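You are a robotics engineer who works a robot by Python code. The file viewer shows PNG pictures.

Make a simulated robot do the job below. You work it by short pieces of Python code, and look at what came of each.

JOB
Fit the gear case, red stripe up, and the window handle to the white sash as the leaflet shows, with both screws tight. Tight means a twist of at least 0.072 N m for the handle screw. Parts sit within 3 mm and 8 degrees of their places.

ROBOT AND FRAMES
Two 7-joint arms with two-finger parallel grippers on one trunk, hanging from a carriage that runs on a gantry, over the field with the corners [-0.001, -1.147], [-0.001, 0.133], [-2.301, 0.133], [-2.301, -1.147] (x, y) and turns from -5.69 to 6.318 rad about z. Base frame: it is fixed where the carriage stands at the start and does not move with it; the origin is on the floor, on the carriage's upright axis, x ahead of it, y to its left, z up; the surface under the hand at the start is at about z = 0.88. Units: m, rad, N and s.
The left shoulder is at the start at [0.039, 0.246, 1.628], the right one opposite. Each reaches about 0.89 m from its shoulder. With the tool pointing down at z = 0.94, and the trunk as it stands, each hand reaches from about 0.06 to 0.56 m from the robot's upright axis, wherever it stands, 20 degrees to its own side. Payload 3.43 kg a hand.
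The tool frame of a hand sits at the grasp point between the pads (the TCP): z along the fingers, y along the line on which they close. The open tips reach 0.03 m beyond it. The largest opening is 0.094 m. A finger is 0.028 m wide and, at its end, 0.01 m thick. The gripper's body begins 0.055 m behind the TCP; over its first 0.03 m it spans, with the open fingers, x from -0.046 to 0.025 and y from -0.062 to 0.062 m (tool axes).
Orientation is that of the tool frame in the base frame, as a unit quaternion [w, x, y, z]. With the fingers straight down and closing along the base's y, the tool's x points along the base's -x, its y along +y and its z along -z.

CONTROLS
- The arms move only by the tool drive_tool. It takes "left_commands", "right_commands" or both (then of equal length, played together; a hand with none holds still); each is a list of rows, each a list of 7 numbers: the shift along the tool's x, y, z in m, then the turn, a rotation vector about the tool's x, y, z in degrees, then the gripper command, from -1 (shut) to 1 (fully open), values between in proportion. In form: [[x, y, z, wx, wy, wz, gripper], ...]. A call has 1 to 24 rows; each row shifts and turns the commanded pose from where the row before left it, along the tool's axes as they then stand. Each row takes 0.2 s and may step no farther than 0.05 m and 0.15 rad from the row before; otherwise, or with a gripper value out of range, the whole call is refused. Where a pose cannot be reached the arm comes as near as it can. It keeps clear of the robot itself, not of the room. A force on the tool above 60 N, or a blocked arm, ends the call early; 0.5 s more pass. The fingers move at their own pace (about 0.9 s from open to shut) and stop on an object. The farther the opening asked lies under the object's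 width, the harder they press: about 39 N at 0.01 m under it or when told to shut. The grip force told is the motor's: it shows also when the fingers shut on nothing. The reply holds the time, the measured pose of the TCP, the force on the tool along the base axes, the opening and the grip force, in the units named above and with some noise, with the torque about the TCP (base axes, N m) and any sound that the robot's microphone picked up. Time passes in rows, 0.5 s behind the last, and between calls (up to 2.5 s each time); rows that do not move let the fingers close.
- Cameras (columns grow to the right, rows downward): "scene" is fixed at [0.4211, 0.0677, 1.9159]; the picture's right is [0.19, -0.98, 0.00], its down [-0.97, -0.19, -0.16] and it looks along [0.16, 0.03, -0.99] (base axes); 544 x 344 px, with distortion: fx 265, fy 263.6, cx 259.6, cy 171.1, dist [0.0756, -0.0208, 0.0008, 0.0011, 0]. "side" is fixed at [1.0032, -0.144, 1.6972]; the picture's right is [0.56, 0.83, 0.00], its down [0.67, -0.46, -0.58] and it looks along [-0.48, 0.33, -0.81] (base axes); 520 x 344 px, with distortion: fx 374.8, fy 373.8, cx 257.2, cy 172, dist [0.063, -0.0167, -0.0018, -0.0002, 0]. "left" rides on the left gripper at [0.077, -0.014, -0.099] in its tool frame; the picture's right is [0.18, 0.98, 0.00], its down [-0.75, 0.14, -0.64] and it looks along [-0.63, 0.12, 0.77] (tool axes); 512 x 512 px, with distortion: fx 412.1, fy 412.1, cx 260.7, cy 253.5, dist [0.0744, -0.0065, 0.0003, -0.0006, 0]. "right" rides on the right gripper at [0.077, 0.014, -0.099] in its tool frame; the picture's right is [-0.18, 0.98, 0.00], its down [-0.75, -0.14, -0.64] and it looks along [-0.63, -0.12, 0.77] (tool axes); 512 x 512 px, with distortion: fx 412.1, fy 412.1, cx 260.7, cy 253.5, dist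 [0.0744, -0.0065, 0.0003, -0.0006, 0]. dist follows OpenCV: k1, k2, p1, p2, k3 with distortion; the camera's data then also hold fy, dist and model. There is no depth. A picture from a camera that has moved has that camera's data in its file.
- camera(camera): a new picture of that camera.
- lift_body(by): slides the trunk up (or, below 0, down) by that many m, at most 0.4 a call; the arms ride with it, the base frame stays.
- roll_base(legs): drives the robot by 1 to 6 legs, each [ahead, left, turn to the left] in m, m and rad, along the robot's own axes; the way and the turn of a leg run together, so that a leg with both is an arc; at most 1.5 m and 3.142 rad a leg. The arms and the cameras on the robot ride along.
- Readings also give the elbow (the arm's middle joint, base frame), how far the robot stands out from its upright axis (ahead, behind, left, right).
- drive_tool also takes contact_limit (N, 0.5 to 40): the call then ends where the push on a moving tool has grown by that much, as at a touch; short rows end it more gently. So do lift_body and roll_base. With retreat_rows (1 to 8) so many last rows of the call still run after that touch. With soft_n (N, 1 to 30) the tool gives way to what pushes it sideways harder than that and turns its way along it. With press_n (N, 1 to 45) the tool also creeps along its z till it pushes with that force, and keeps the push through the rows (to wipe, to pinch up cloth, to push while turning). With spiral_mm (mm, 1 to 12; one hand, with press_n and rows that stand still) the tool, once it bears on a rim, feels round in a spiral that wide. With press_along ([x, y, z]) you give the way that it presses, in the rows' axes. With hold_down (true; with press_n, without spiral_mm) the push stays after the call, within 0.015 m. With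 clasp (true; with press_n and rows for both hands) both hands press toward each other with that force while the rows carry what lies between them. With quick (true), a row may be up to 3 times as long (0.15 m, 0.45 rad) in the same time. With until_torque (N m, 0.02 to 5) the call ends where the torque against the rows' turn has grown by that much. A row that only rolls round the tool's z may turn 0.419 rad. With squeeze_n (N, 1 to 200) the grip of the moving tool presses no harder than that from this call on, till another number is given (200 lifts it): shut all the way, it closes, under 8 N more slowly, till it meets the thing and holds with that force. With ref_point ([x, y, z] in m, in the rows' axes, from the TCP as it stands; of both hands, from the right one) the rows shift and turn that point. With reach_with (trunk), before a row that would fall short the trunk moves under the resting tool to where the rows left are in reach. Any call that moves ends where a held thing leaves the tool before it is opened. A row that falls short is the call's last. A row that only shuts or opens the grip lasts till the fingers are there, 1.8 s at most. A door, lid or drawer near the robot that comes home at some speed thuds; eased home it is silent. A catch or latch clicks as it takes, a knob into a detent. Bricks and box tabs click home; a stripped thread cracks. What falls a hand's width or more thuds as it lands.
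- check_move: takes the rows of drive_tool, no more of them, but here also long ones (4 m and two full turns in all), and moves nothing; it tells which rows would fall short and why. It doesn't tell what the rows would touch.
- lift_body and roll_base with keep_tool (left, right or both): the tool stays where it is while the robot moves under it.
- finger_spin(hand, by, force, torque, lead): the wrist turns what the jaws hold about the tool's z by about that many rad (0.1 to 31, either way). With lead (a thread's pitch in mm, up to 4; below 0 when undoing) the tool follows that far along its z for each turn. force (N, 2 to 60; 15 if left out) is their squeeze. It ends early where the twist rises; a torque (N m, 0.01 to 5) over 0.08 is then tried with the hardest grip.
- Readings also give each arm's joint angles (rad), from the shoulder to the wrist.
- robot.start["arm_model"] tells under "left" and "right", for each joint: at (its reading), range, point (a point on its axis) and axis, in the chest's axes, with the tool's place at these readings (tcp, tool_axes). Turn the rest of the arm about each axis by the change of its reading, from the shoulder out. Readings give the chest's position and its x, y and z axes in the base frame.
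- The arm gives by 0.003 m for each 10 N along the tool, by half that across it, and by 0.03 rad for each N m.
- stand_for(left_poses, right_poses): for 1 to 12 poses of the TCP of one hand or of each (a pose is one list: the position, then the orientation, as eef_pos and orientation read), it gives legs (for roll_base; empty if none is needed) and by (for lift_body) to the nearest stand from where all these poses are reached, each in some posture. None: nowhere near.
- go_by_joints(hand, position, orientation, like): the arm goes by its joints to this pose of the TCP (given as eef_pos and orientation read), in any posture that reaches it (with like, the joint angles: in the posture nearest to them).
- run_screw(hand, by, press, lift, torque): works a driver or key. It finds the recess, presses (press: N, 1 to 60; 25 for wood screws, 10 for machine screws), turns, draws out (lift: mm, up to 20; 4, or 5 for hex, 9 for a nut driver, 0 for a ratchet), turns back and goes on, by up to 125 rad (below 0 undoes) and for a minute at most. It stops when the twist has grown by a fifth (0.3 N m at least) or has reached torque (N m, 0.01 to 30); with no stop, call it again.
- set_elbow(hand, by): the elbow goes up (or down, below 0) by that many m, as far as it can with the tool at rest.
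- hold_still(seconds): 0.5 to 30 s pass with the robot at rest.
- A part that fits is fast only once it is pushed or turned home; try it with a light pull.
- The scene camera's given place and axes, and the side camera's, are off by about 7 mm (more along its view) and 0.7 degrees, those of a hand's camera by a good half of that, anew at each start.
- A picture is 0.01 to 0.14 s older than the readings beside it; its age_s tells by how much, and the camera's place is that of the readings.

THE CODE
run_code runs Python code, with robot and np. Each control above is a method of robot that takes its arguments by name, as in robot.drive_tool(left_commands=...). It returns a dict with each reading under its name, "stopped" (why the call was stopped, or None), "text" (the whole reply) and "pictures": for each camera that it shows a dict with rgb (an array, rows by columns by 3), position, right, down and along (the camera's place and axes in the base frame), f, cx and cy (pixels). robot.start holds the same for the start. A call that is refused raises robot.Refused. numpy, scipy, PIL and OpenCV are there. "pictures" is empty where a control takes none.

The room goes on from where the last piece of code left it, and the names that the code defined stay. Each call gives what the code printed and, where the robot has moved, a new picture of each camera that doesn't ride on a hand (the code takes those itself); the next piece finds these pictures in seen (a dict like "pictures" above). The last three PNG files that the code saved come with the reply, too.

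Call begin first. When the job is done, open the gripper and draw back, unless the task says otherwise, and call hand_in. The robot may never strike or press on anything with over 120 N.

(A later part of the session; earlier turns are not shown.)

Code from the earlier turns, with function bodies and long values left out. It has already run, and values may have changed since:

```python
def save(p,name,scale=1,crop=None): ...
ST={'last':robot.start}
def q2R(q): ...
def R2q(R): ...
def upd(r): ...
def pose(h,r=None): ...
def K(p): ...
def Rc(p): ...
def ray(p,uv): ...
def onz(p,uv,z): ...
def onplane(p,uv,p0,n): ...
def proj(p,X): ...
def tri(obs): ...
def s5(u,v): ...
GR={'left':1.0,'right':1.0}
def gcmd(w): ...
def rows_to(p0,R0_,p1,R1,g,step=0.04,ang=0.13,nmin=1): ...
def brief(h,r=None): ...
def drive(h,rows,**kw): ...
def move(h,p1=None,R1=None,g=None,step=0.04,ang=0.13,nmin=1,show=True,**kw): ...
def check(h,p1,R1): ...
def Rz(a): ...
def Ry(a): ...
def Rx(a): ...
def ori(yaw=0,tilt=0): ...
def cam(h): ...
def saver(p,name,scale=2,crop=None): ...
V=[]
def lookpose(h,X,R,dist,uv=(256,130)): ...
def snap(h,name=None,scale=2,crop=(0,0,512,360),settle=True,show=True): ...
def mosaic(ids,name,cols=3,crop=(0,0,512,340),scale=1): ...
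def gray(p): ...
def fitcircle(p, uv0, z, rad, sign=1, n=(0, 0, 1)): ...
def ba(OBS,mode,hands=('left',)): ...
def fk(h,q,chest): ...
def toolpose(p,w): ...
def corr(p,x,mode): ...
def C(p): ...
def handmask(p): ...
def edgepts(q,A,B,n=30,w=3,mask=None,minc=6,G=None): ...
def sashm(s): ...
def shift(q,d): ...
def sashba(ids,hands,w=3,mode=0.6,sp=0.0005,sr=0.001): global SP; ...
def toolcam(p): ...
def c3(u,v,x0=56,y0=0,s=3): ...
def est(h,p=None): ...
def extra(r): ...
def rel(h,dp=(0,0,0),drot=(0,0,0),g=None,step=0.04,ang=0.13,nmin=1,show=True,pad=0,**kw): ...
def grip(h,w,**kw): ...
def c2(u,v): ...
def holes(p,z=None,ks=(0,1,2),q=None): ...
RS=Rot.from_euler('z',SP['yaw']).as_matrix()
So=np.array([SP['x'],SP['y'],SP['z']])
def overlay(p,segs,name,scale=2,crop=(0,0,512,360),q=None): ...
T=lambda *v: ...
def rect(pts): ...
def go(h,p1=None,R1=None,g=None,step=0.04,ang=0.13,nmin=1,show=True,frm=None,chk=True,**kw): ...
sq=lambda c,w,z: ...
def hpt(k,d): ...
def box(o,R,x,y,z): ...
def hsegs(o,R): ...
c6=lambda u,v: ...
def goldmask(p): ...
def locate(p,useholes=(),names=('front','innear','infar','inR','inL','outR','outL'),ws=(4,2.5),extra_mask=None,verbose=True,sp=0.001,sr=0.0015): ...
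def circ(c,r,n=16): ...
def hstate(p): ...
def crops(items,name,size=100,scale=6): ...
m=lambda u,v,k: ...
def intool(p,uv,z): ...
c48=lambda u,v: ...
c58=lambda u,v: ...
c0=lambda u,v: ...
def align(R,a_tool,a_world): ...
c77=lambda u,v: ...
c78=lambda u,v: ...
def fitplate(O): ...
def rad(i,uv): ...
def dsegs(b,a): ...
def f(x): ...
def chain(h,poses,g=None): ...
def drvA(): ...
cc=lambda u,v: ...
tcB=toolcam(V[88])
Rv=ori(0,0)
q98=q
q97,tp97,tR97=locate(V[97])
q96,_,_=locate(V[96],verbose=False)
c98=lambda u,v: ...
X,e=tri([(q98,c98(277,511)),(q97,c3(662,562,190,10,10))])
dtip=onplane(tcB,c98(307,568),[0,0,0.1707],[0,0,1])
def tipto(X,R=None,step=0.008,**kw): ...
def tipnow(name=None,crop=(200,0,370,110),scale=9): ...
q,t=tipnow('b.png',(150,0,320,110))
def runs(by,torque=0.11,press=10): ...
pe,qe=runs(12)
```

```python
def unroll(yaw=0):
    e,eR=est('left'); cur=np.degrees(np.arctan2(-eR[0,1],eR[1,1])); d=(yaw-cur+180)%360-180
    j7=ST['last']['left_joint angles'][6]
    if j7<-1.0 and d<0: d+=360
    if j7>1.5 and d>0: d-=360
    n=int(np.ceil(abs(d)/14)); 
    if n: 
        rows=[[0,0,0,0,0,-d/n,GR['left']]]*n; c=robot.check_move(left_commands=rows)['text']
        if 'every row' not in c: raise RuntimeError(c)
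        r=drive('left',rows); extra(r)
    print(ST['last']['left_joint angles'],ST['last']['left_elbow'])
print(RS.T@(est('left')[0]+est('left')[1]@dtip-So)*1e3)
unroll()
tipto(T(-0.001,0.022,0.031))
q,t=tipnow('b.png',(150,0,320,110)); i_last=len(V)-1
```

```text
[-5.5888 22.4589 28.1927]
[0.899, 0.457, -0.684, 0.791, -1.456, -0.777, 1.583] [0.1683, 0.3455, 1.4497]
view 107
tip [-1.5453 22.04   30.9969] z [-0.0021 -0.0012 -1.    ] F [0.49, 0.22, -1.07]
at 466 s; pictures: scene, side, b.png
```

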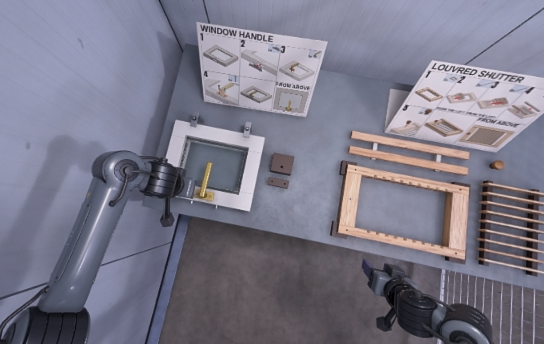

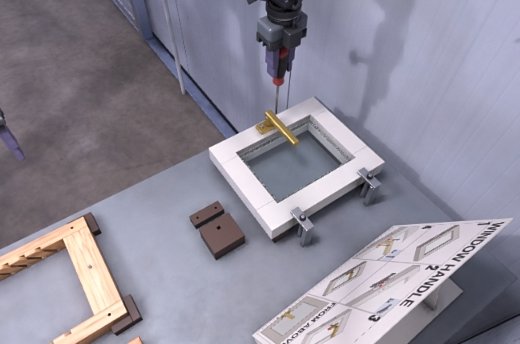

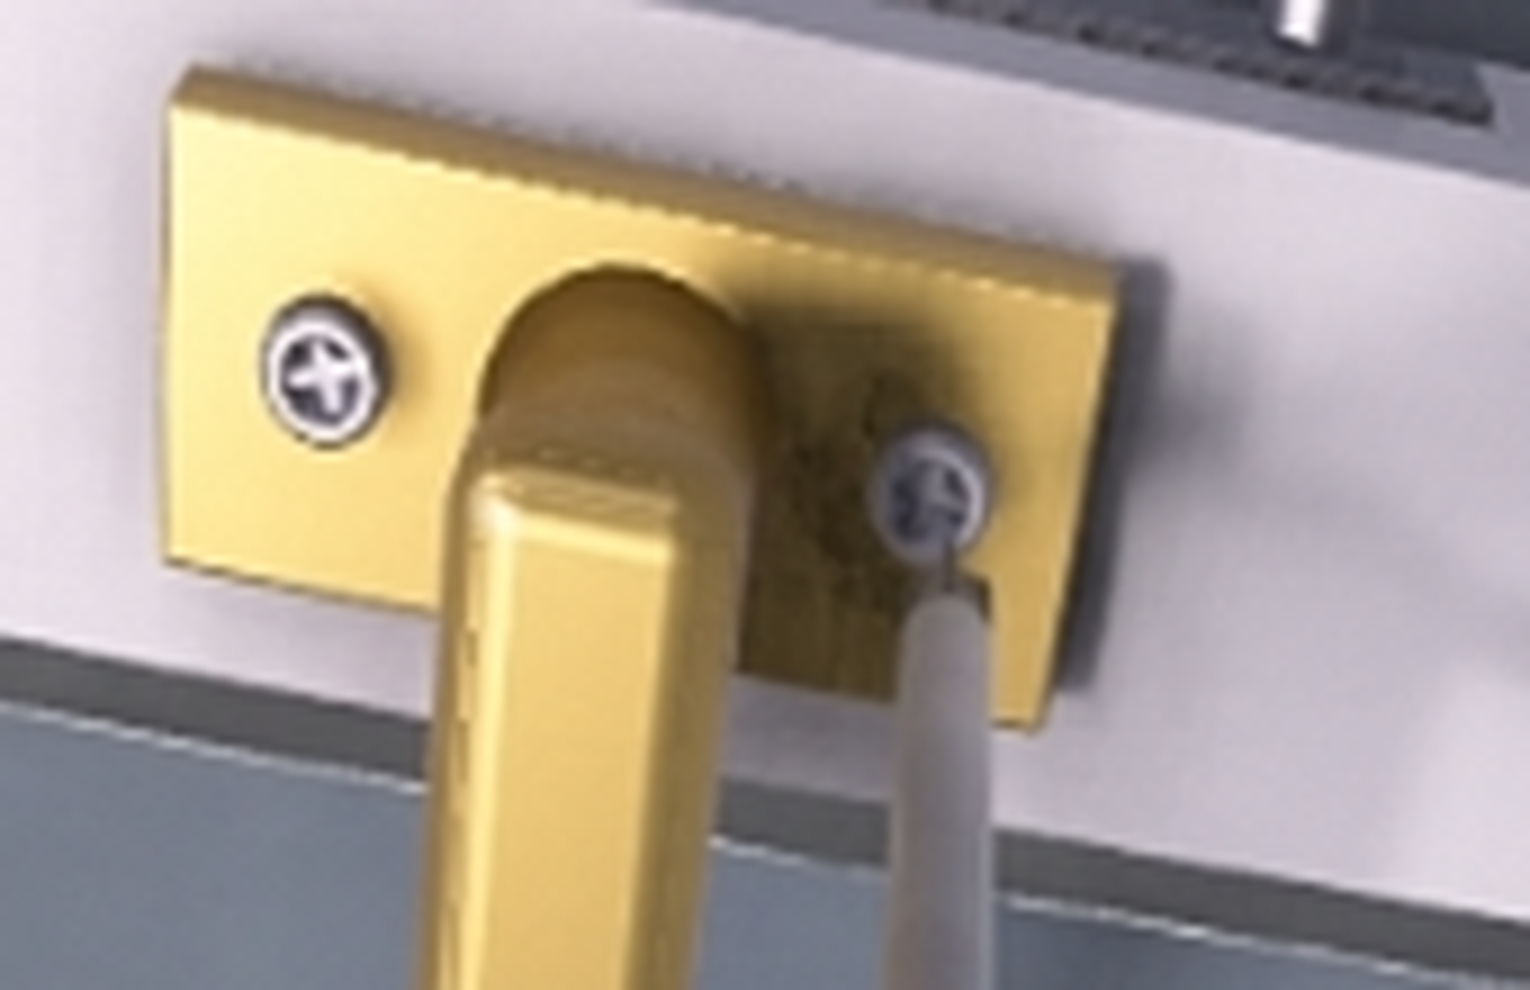

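```python
ca=lambda u,v:c3(u,v,150,0,9); cb=lambda u,v:c3(u,v,170,0,9)
for n,a,b in (('R',(321,380),(1411,495)),('L',(930,503),(768,557))):
    X,e=tri([(q,ca(*a)),(qe,cb(*b))]); print(n,RS.T@(X-So)*1e3,np.array(e)*1e3)
fitplate([(q,(-1,-1,0),ca(167,102)),(q,(-1,1,0),ca(1117,305)),(q,(1,-1,0),ca(162,561)),(q,(1,1,0),ca(1040,730)),(qe,(1,1,0),cb(581,290)),(qe,(-1,1,0),cb(634,760))])
print('tip',onplane(tcB,ca(949,545),[0,0,0.1707],[0,0,1])*1e3)
save(V[i_last],'a.png',3,(0,0,512,330))
```

```text
R [ -1.4794 -21.8796  16.2363] [0.2902 0.2902]
L [-1.4157 21.2379 15.7466] [0.2159 0.2159]
plate [-0.3993 -0.5024 10.5461] [0.2367 2.6263 0.0872] 0.2501413229378152
tip [  2.1716   0.9487 170.7   ]
at 466 s; pictures: a.png
```

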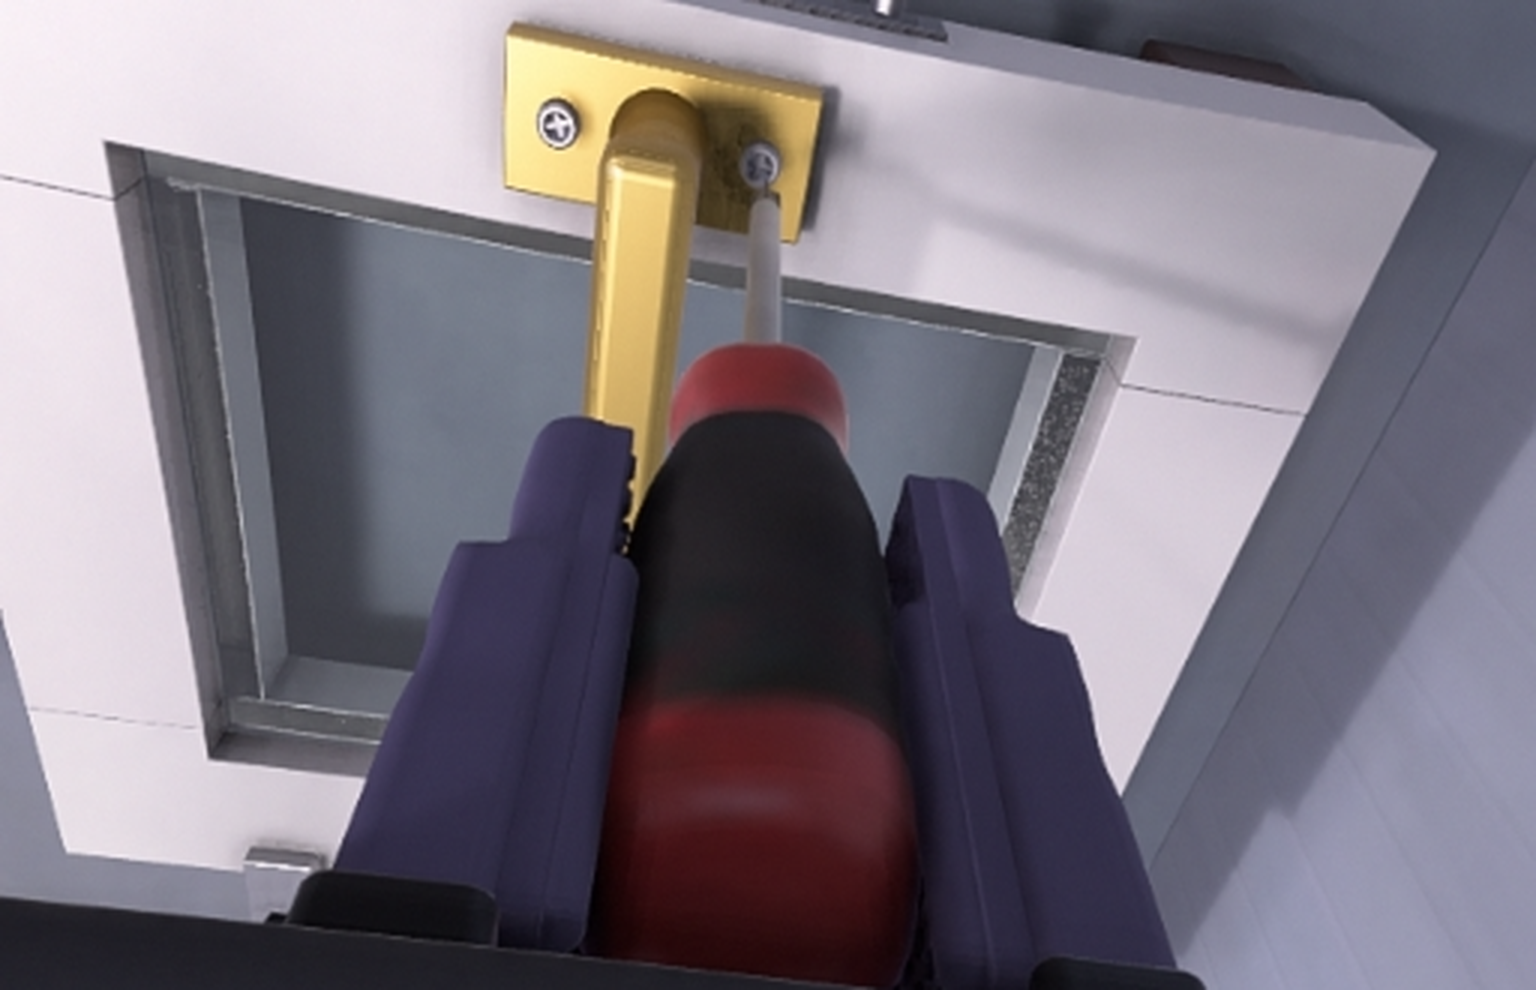

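```python
dtip=np.array([0.0021,0.0009,0.1707])
r=upd(robot.set_elbow(hand='left',by=-0.11)); extra(r); print(r['left_joint angles'],r['left_elbow'])
tipto(T(-0.0014,0.0213,0.021),step=0.004)
q,t=tipnow('a.png',(170,10,340,120))
def meanFM(n=4):
    F=[];M=[]
    for i in range(n):
        r=upd(robot.hold_still(seconds=0.5)); F.append(r['left_mean force']); M.append(r['left_moment'])
    return np.mean(F,0),np.mean(M,0)
F0,M0=meanFM(8); print(F0,M0)
rel('left',RS@np.array([-0.0014-t[0],0.0213-t[1],0]),show=False)
rel('left',[0,0,-0.012],step=0.001,contact_limit=3)
q,t=tipnow('b.png',(170,10,340,120))
```

```text
>> left hand out of reach, approached as far as the arm can: row 1
[0.913, 0.45, -0.686, 0.771, -1.452, -0.777, 1.573] [0.1762, 0.3392, 1.4524]
view 109
tip [-1.6578 21.7971 21.2166] z [-0.0022 -0.0012 -1.    ] F [0.36, 0.05, -0.92]
[-0.1113  0.22   -0.8288] [ 0.0012 -0.0075 -0.01  ]
   >> stopped in row 12 (left hand): the force on the tool changed by as much as was asked; the commanded pose now lies on the row's line, as far along as the tool got
left p [0.4546 0.282  1.1416] z [-0.004  0.006 -1.   ] y [-0.004  1.     0.006] F [-0.7, 1.4, 0.0] M [0.09, 0.14, 0.01] gap 0.0299 34.9 stop stopped in row 12 (left hand): the force on the tool changed by as much as was asked; the commanded pose now lies on the row's line, as far along as the tool got
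view 110
tip [-1.5635 21.0736 12.2941] z [-0.005   0.0107 -0.9999] F [-0.73, 0.51, -0.4]
at 477 s; pictures: scene, side, a.png, b.png
```

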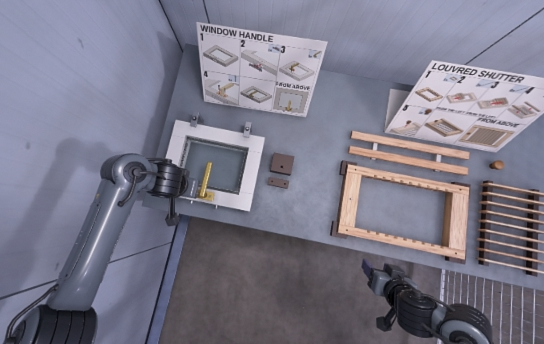

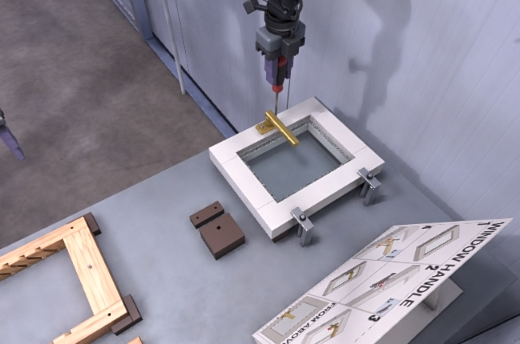

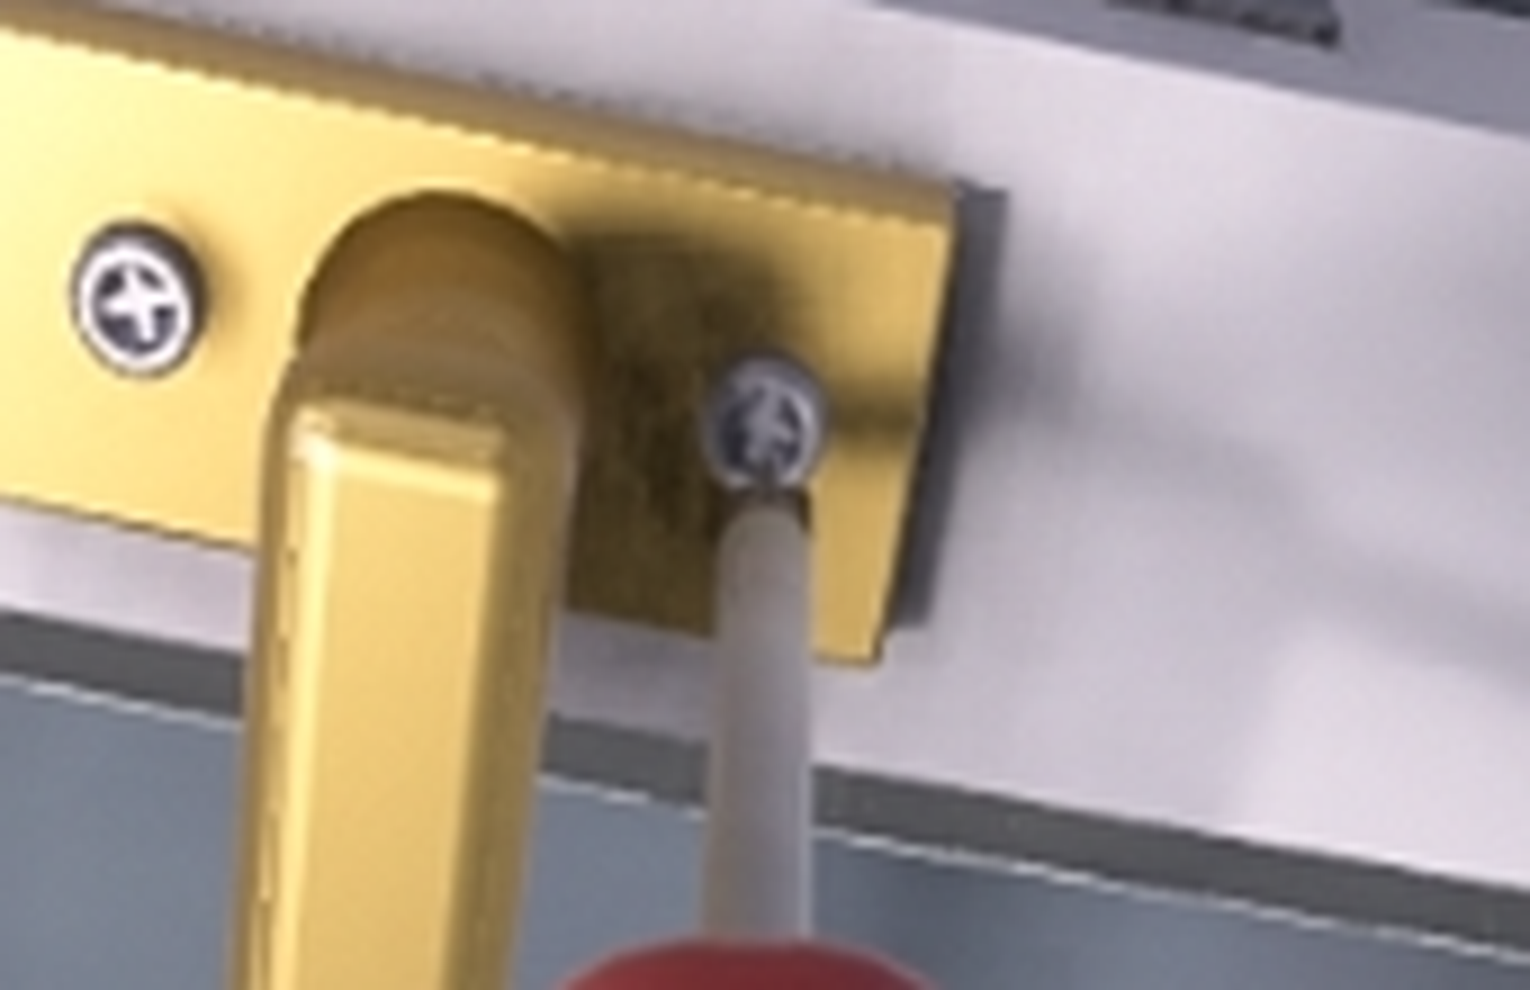

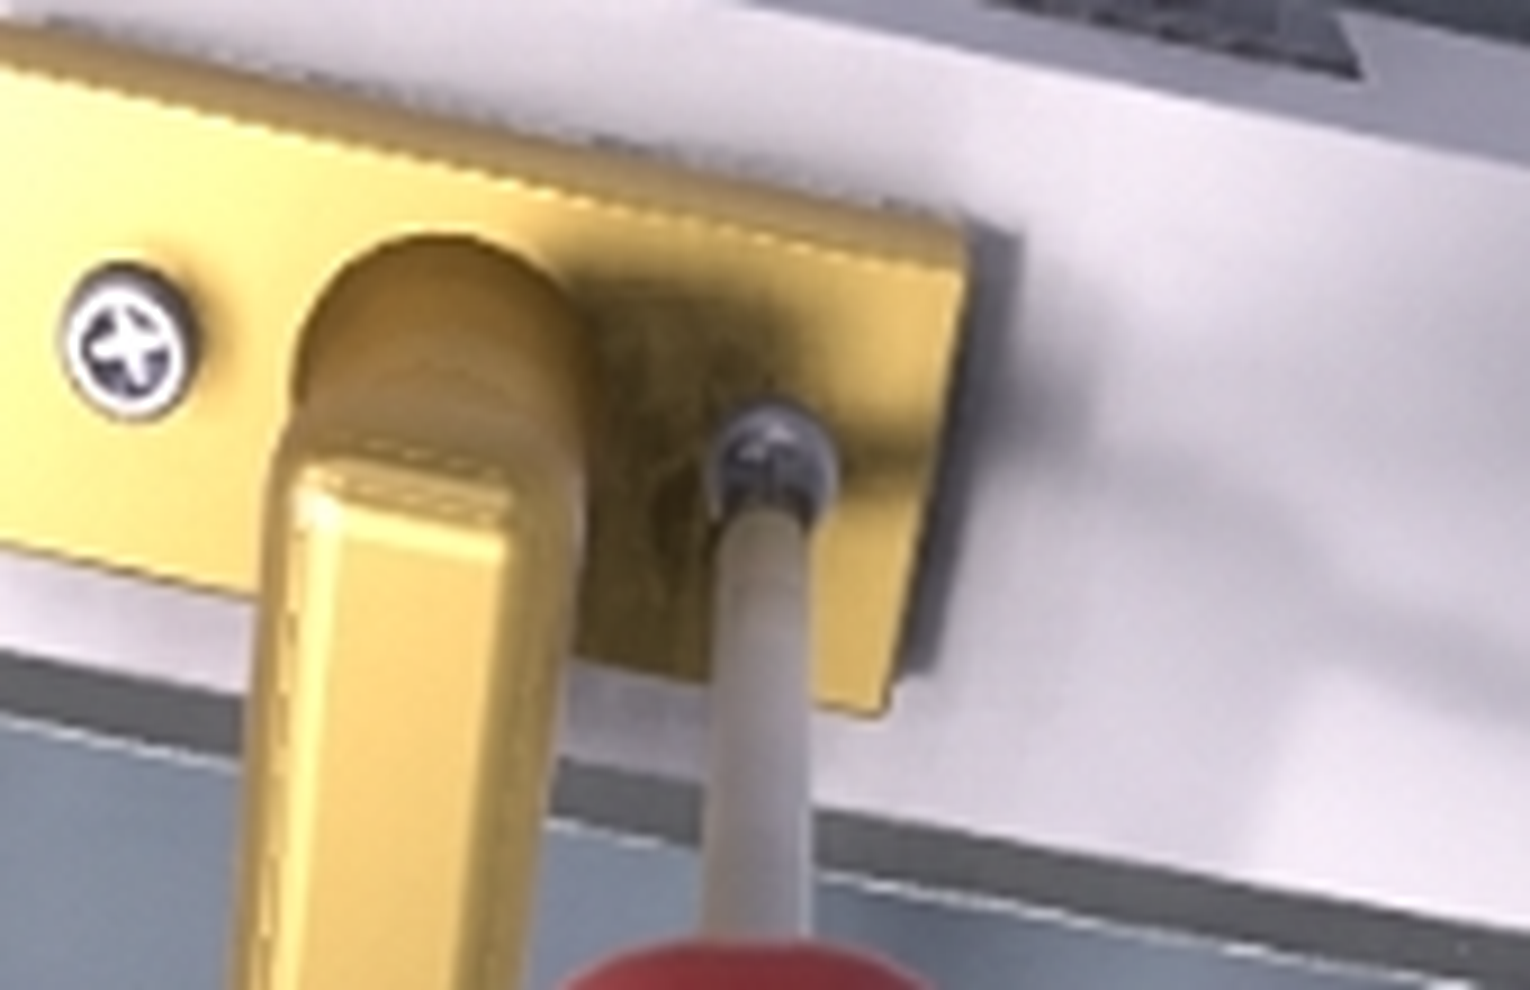

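```python
Z=[0,0,0,0,0,0,-1]
r=drive('left',[Z]*10,press_n=8); extra(r); brief('left'); print(r.get('left_mean force'))
q,t=tipnow('a.png',(170,10,340,120)); F,M=meanFM(4); print(F-F0,M-M0)
```

```text
left p [0.4551 0.2828 1.1414] z [-0.004  0.004 -1.   ] y [-0.002  1.     0.004] F [-2.5, 0.4, 6.7] M [0.11, 0.32, 0.03] gap 0.0299 34.7 stop None
[-1.71, 0.55, 6.52]
view 111
tip [-1.2732 21.1786 12.0273] z [-0.0042  0.0033 -1.    ] F [-1.78, 0.96, 7.05]
[-1.5187  0.5375  7.5587] [0.1037 0.2925 0.    ]
at 481 s; pictures: scene, side, a.png
```

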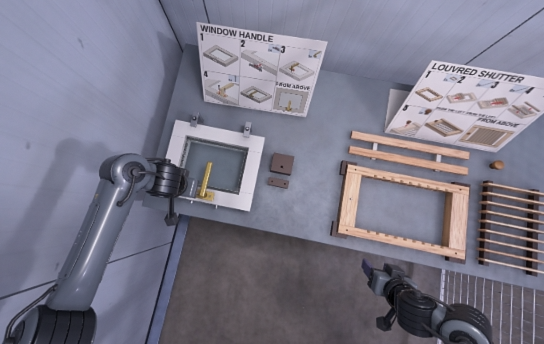

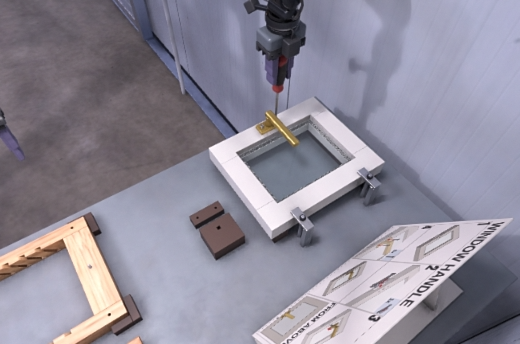

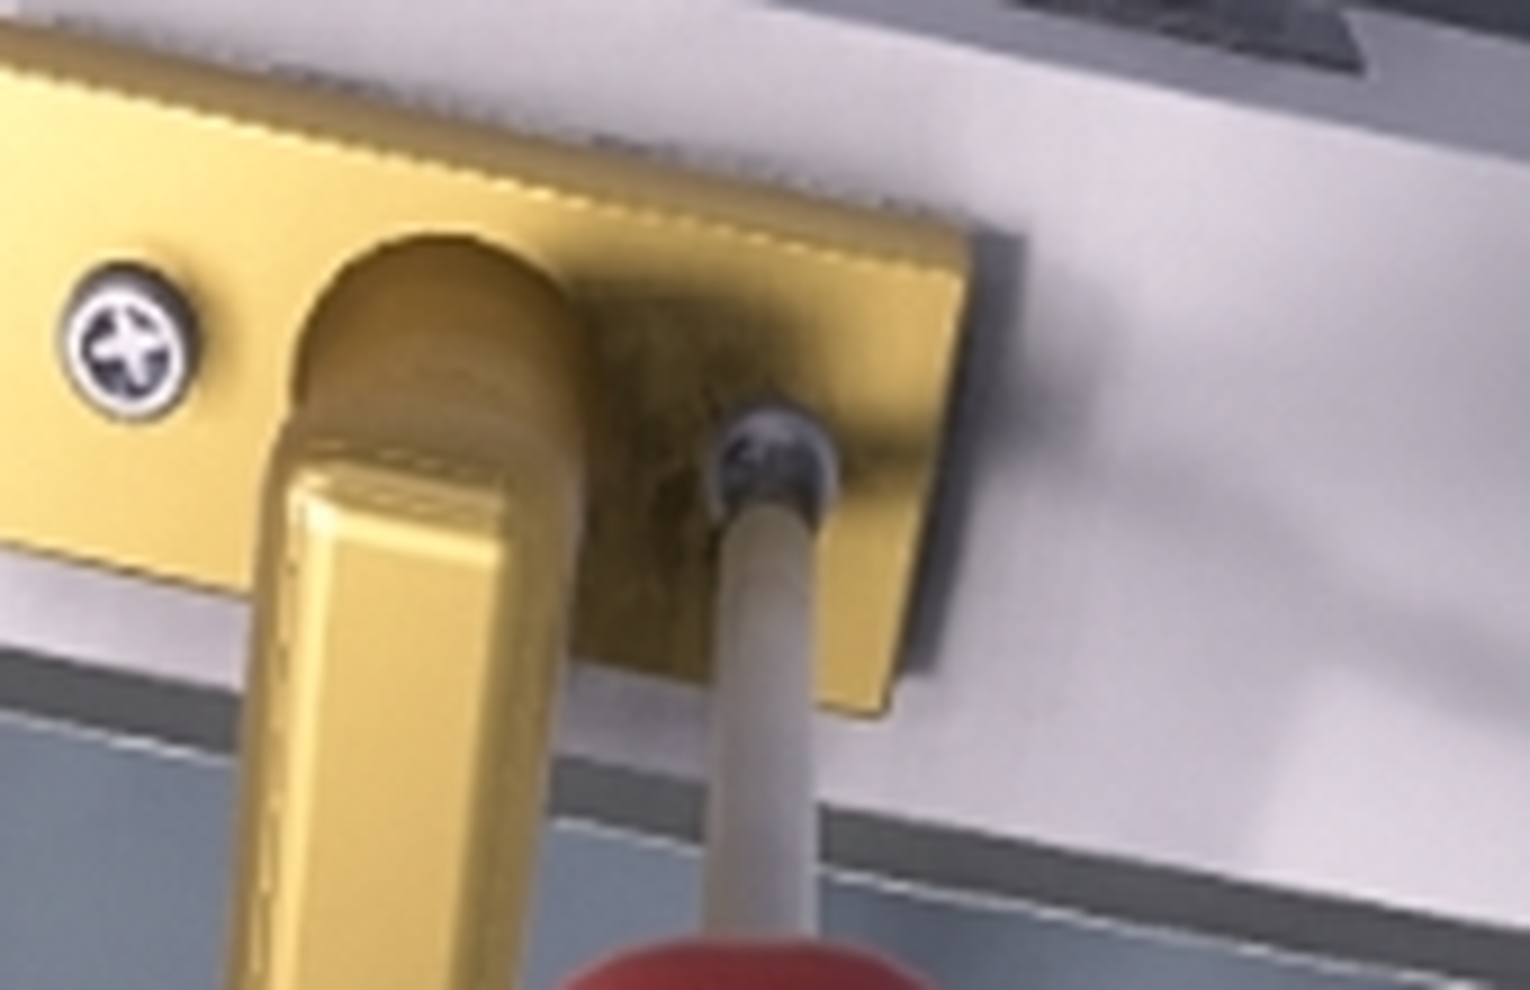

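```python
def turn(deg,press=6,torque=0.09,per=8.2,pre=0):
    n=int(np.ceil(abs(deg)/per)); rows=[Z]*pre+[[0,0,0,0,0,deg/n,-1]]*n
    j0=ST['last']['left_joint angles'][6]; _,Ra=pose('left')
    r=drive('left',rows,press_n=press,until_torque=torque,ref_point=list(map(float,dtip))); extra(r)
    _,Rb=pose('left'); a=np.degrees(np.arctan2((Ra.T@Rb)[1,0],(Ra.T@Rb)[0,0])); a=a+360 if a<-20 and deg>0 else a
    print('turned',round(a,1),'F',r['left_wrist_force'],'M',r['left_moment'],'q',r['left_joint angles']); return r,a
r,a=turn(180)
q,t=tipnow('a.png',(170,10,340,120)); F,M=meanFM(4); print(F-F0,M-M0)
```

```text
turned 179.9 F [-1.9, 1.4, 5.2] M [0.13, 0.25, 0.01] q [1.117, 0.515, -1.375, 0.815, -1.276, -0.26, -1.34]
view 112
tip [-0.4495 22.2559 11.3064] z [-0.0035  0.0067 -1.    ] F [-1.06, 0.67, 4.9]
[-1.3537  0.2375  5.7138] [0.0638 0.23   0.01  ]
at 489 s; pictures: scene, side, a.png
```

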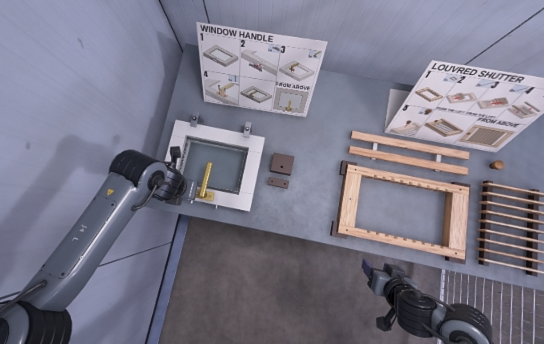

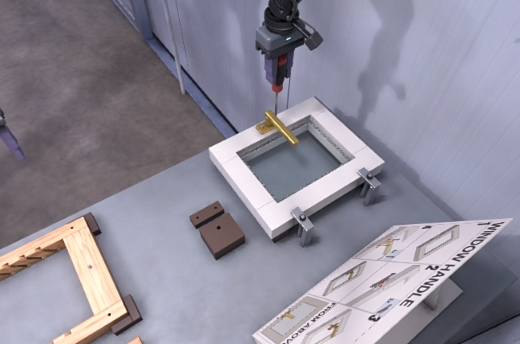

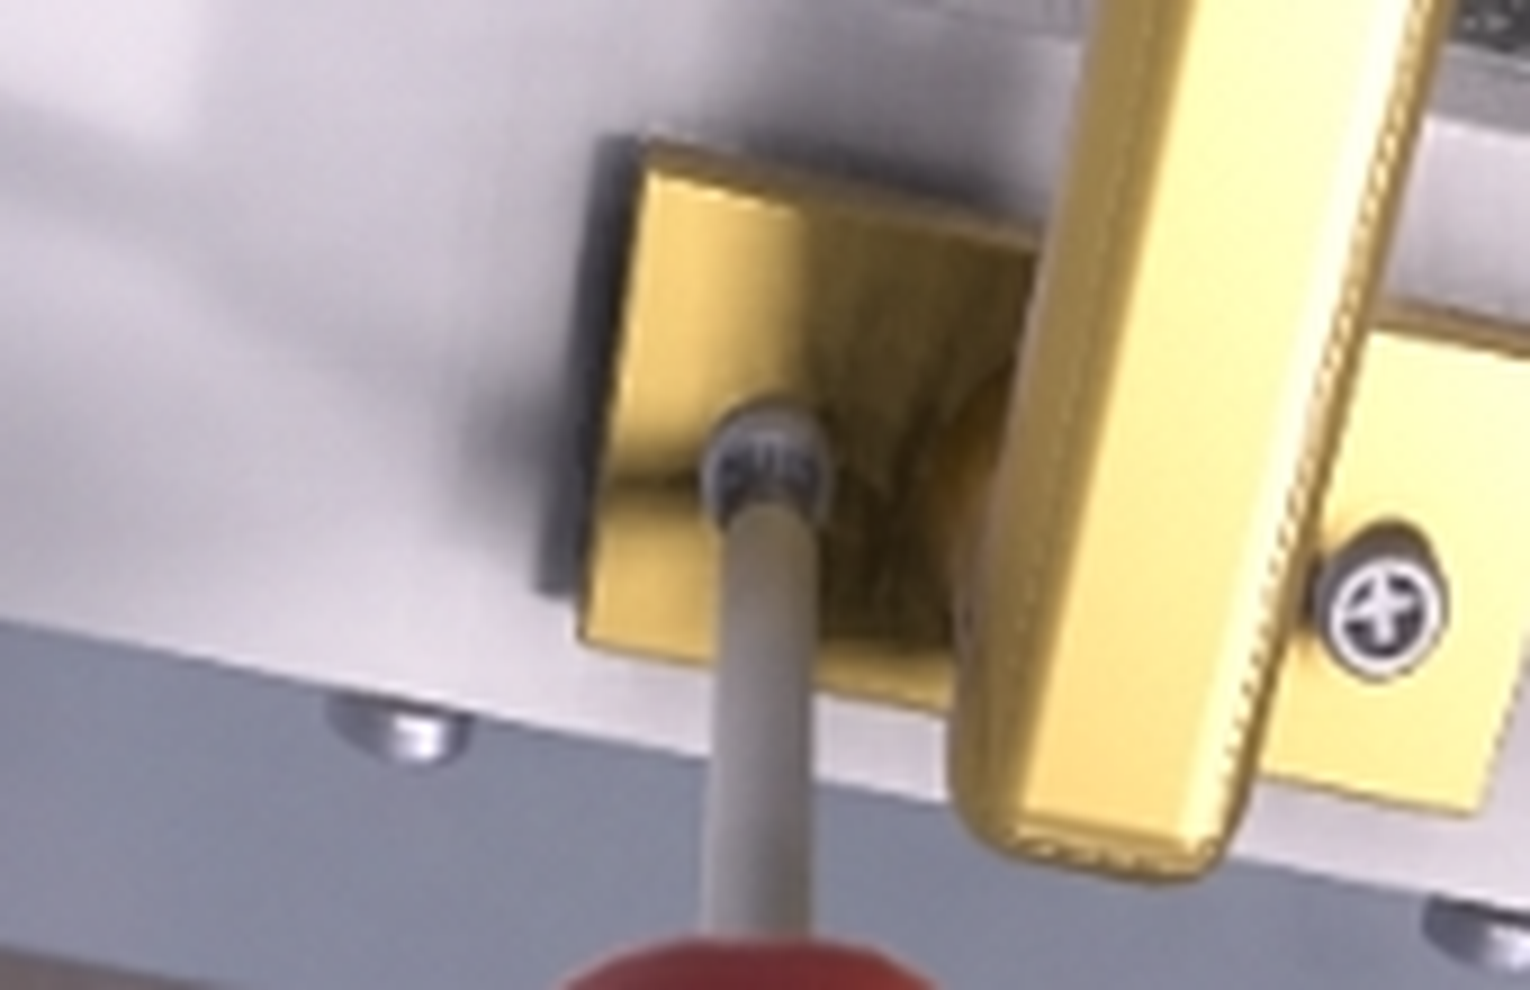

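```python
def back(deg,lift=0.007):
    r=drive('left',[[0,0,-lift/3,0,0,0,-1]]*3+[Z]); extra(r)
    n=int(np.ceil(abs(deg)/8.2)); r=drive('left',[[0,0,0,0,0,-deg/n,-1]]*n,ref_point=list(map(float,dtip))); extra(r)
def seat(press=6):
    r=drive('left',[[0,0,0.001,0,0,0,-1]]*9,contact_limit=2.5)
    r=drive('left',[Z]*6,press_n=press); extra(r)
last=180
for k in range(2):
    back(last); q,t=tipnow()
    seat(); q,t=tipnow()
    r,last=turn(180); q,t=tipnow('ab'[k]+'.png',(170,10,340,120)); print(ST['last']['left_elbow'],ST['last']['left_moment'])
    if r['stopped']: break
```

```text
view 113
tip [-0.6406 20.5277 14.6001] z [-0.0029 -0.0002 -1.    ] F [-0.39, 0.11, -0.77]
view 114
tip [-1.0462 21.2202 10.7192] z [-0.0103  0.002  -0.9999] F [-1.55, 0.07, 3.87]
turned 179.8 F [-0.6, 0.2, 3.9] M [0.04, 0.22, 0.02] q [1.121, 0.522, -1.388, 0.819, -1.265, -0.243, -1.339]
view 115
tip [ 0.1795 21.9616 11.121 ] z [-0.0022  0.0009 -1.    ] F [-1.18, 0.14, 4.43]
[0.1945, 0.3524, 1.4976] [0.05, 0.15, 0.02]
view 116
tip [-0.6999 20.5343 14.2744] z [-0.0024 -0.0004 -1.    ] F [-0.21, -0.08, -0.97]
view 117
tip [-0.8656 21.336  10.1946] z [-0.0078  0.0051 -1.    ] F [-1.51, 0.85, 4.55]
turned 179.7 F [-0.4, -0.2, 5.3] M [0.13, 0.14, 0.02] q [1.124, 0.52, -1.401, 0.829, -1.264, -0.246, -1.326]
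view 118
tip [ 0.0869 21.7653 10.1307] z [ 0.0004  0.0081 -1.    ] F [-0.99, 0.64, 4.6]
[0.1944, 0.3552, 1.4986] [0.09, 0.15, -0.03]
at 520 s; pictures: scene, side, a.png, b.png
```

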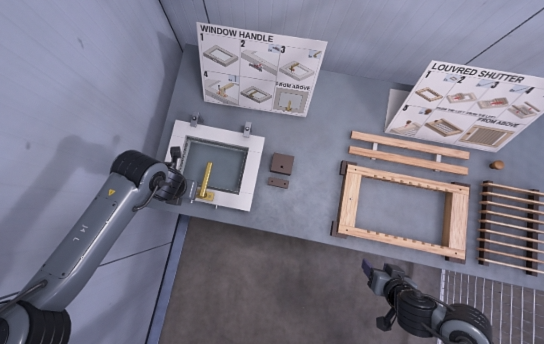

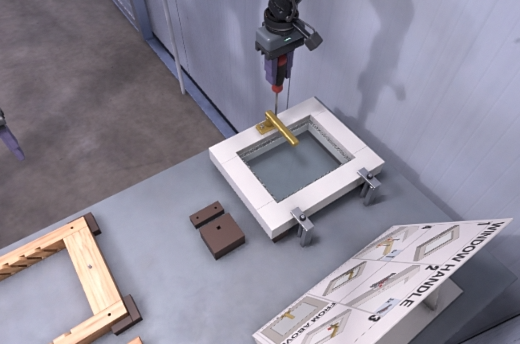

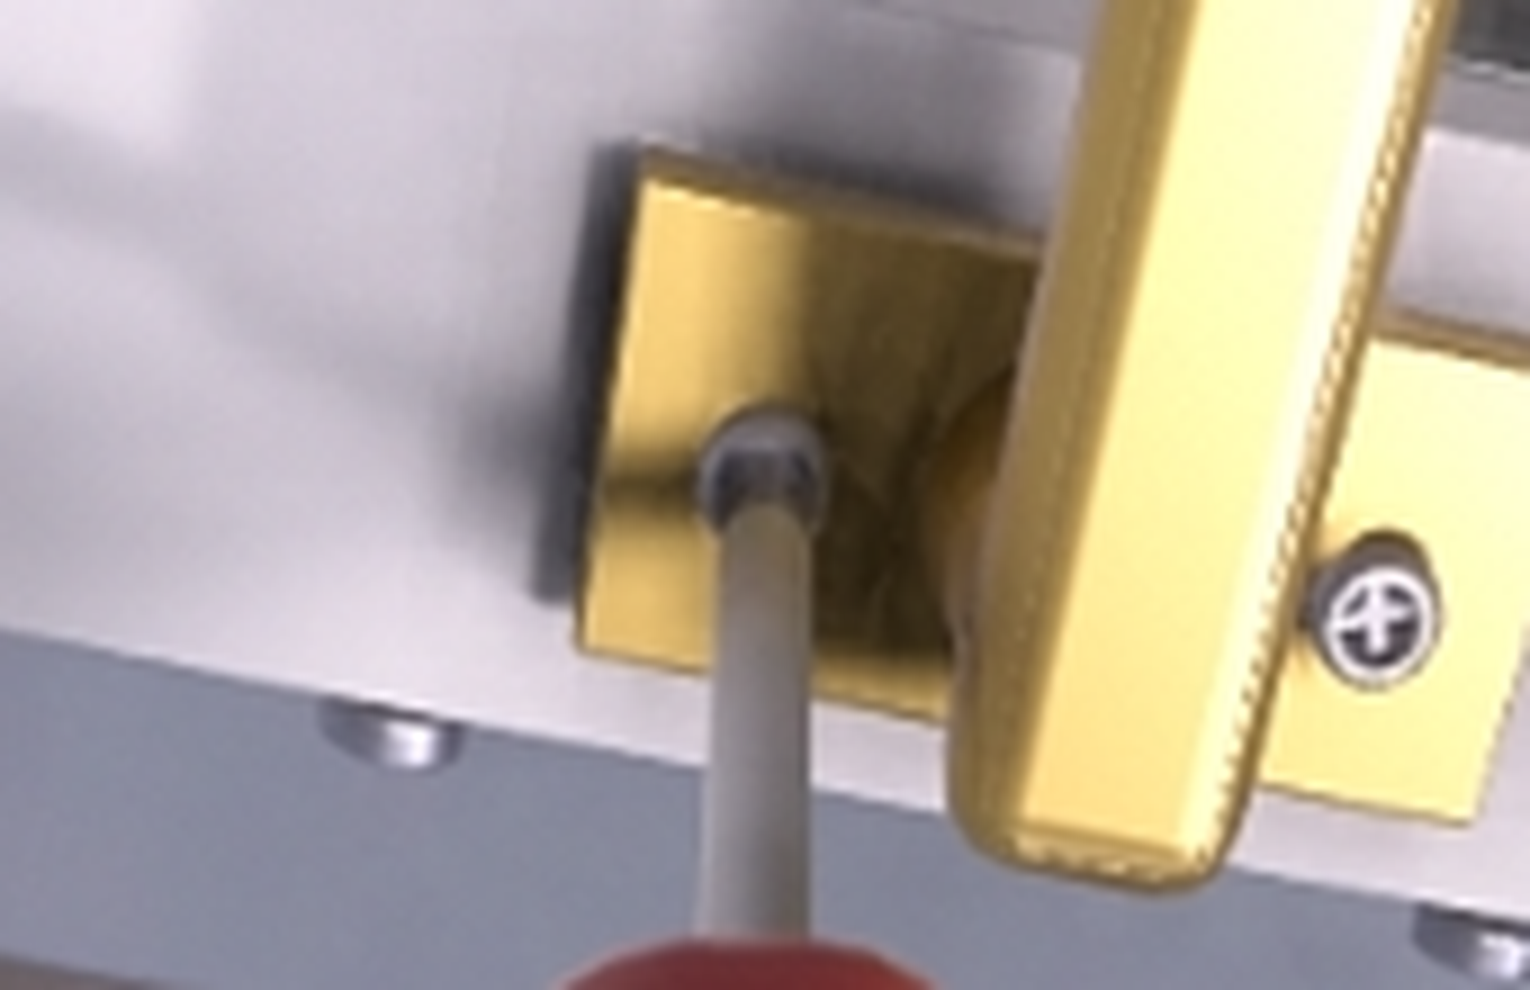

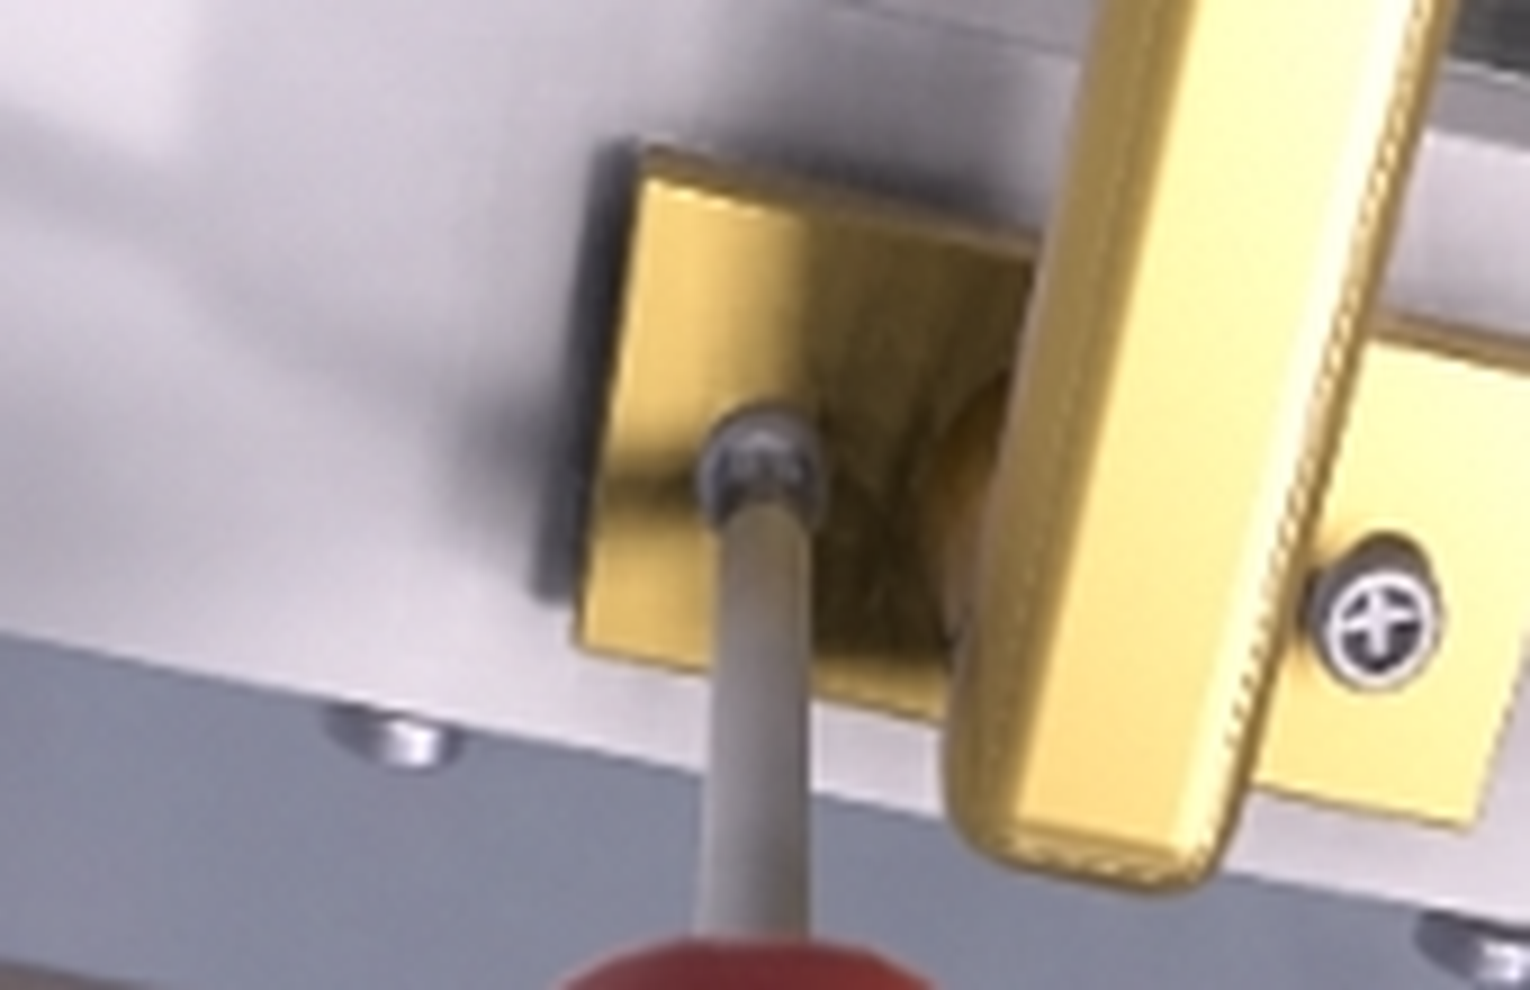

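```python
print(last, Z, F0, M0)
r=robot.hold_still(seconds=0.5); print(r['text'])
```

```text
179.65472842307994 [0, 0, 0, 0, 0, 0, -1] [-0.1113  0.22   -0.8288] [ 0.0012 -0.0075 -0.01  ]
time_s: 520.1
left_eef_pos: [0.4511, 0.2834, 1.1386]
left_orientation: [-0.005, 1.0, 0.001, 0.001]
left_wrist_force: [-0.5, 0.4, 5.2]
left_mean force: [-0.95, 0.52, 4.87]
left_moment: [0.1, 0.08, 0.01]
left_finger_gap: 0.0299
left_finger_force: 34.8
left_joint angles: [1.124, 0.52, -1.401, 0.827, -1.262, -0.244, -1.328]
left_elbow: [0.1944, 0.3552, 1.4986]
right_eef_pos: [0.3394, -0.3004, 1.1202]
right_orientation: [0.13, 0.002, 0.992, 0.001]
right_wrist_force: [-0.6, 0.0, -0.6]
right_mean force: [0.38, -0.01, -0.3]
right_moment: [0.0, -0.02, -0.02]
right_finger_gap: 0.0506
right_finger_force: 0.1
right_joint angles: [0.367, 0.67, -0.606, 1.614, -1.189, -0.911, 1.773]
right_elbow: [0.0317, -0.4764, 1.3778]
trunk travel left (down, up): [-0.779, 0.002]
robot x, y, heading: [-0.1342, -0.0336, -0.0]
stands out: [0.685, 0.094, 0.457, 0.526]
chest position: [-0.1293, -0.0326, 1.6262]
chest axes: [[1.0, -0.0027, 0.0002], [0.0027, 1.0, 0.0003], [-0.0002, -0.0003, 1.0]]
at 520 s; pictures: scene, side
```

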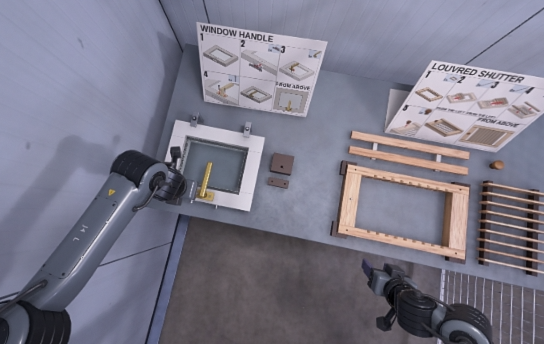

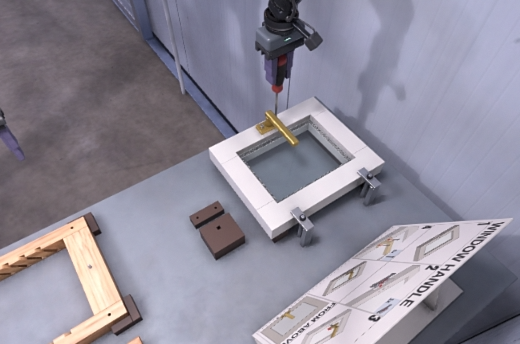

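```python
for i in range(2):
    back(last); seat(); tipnow()
    r,last=turn(180)
    F,M=meanFM(3); print('mean',F,M-M0)
    q,t=tipnow('a.png')
    if r['stopped']: break
```

```text
view 119
tip [ 0.0796 20.2992 12.8229] z [-0.0025  0.0024 -1.    ] F [-0.42, 0.01, 4.81]
turned 179.8 F [-0.9, 0.4, 4.6] M [0.03, 0.14, 0.01] q [1.129, 0.515, -1.405, 0.817, -1.265, -0.239, -1.337]
mean [-0.86    0.0067  5.09  ] [0.0354 0.1175 0.0067]
view 120
tip [ 0.5285 21.6858 11.0831] z [-0.0029  0.0073 -1.    ] F [-0.87, 0.37, 5.61]
view 121
tip [-1.4112 21.7274 10.546 ] z [-0.0096  0.0066 -0.9999] F [-1.37, 1.12, 4.47]
turned 180.1 F [-1.3, 1.0, 6.0] M [0.09, 0.17, 0.0] q [1.129, 0.52, -1.415, 0.827, -1.257, -0.234, -1.335]
mean [-1.21    0.4967  6.8133] [0.0954 0.1875 0.0167]
view 122
tip [ 0.5742 21.5628  9.7423] z [ 0.001   0.0078 -1.    ] F [-0.69, 0.74, 6.82]
at 553 s; pictures: scene, side, a.png
```

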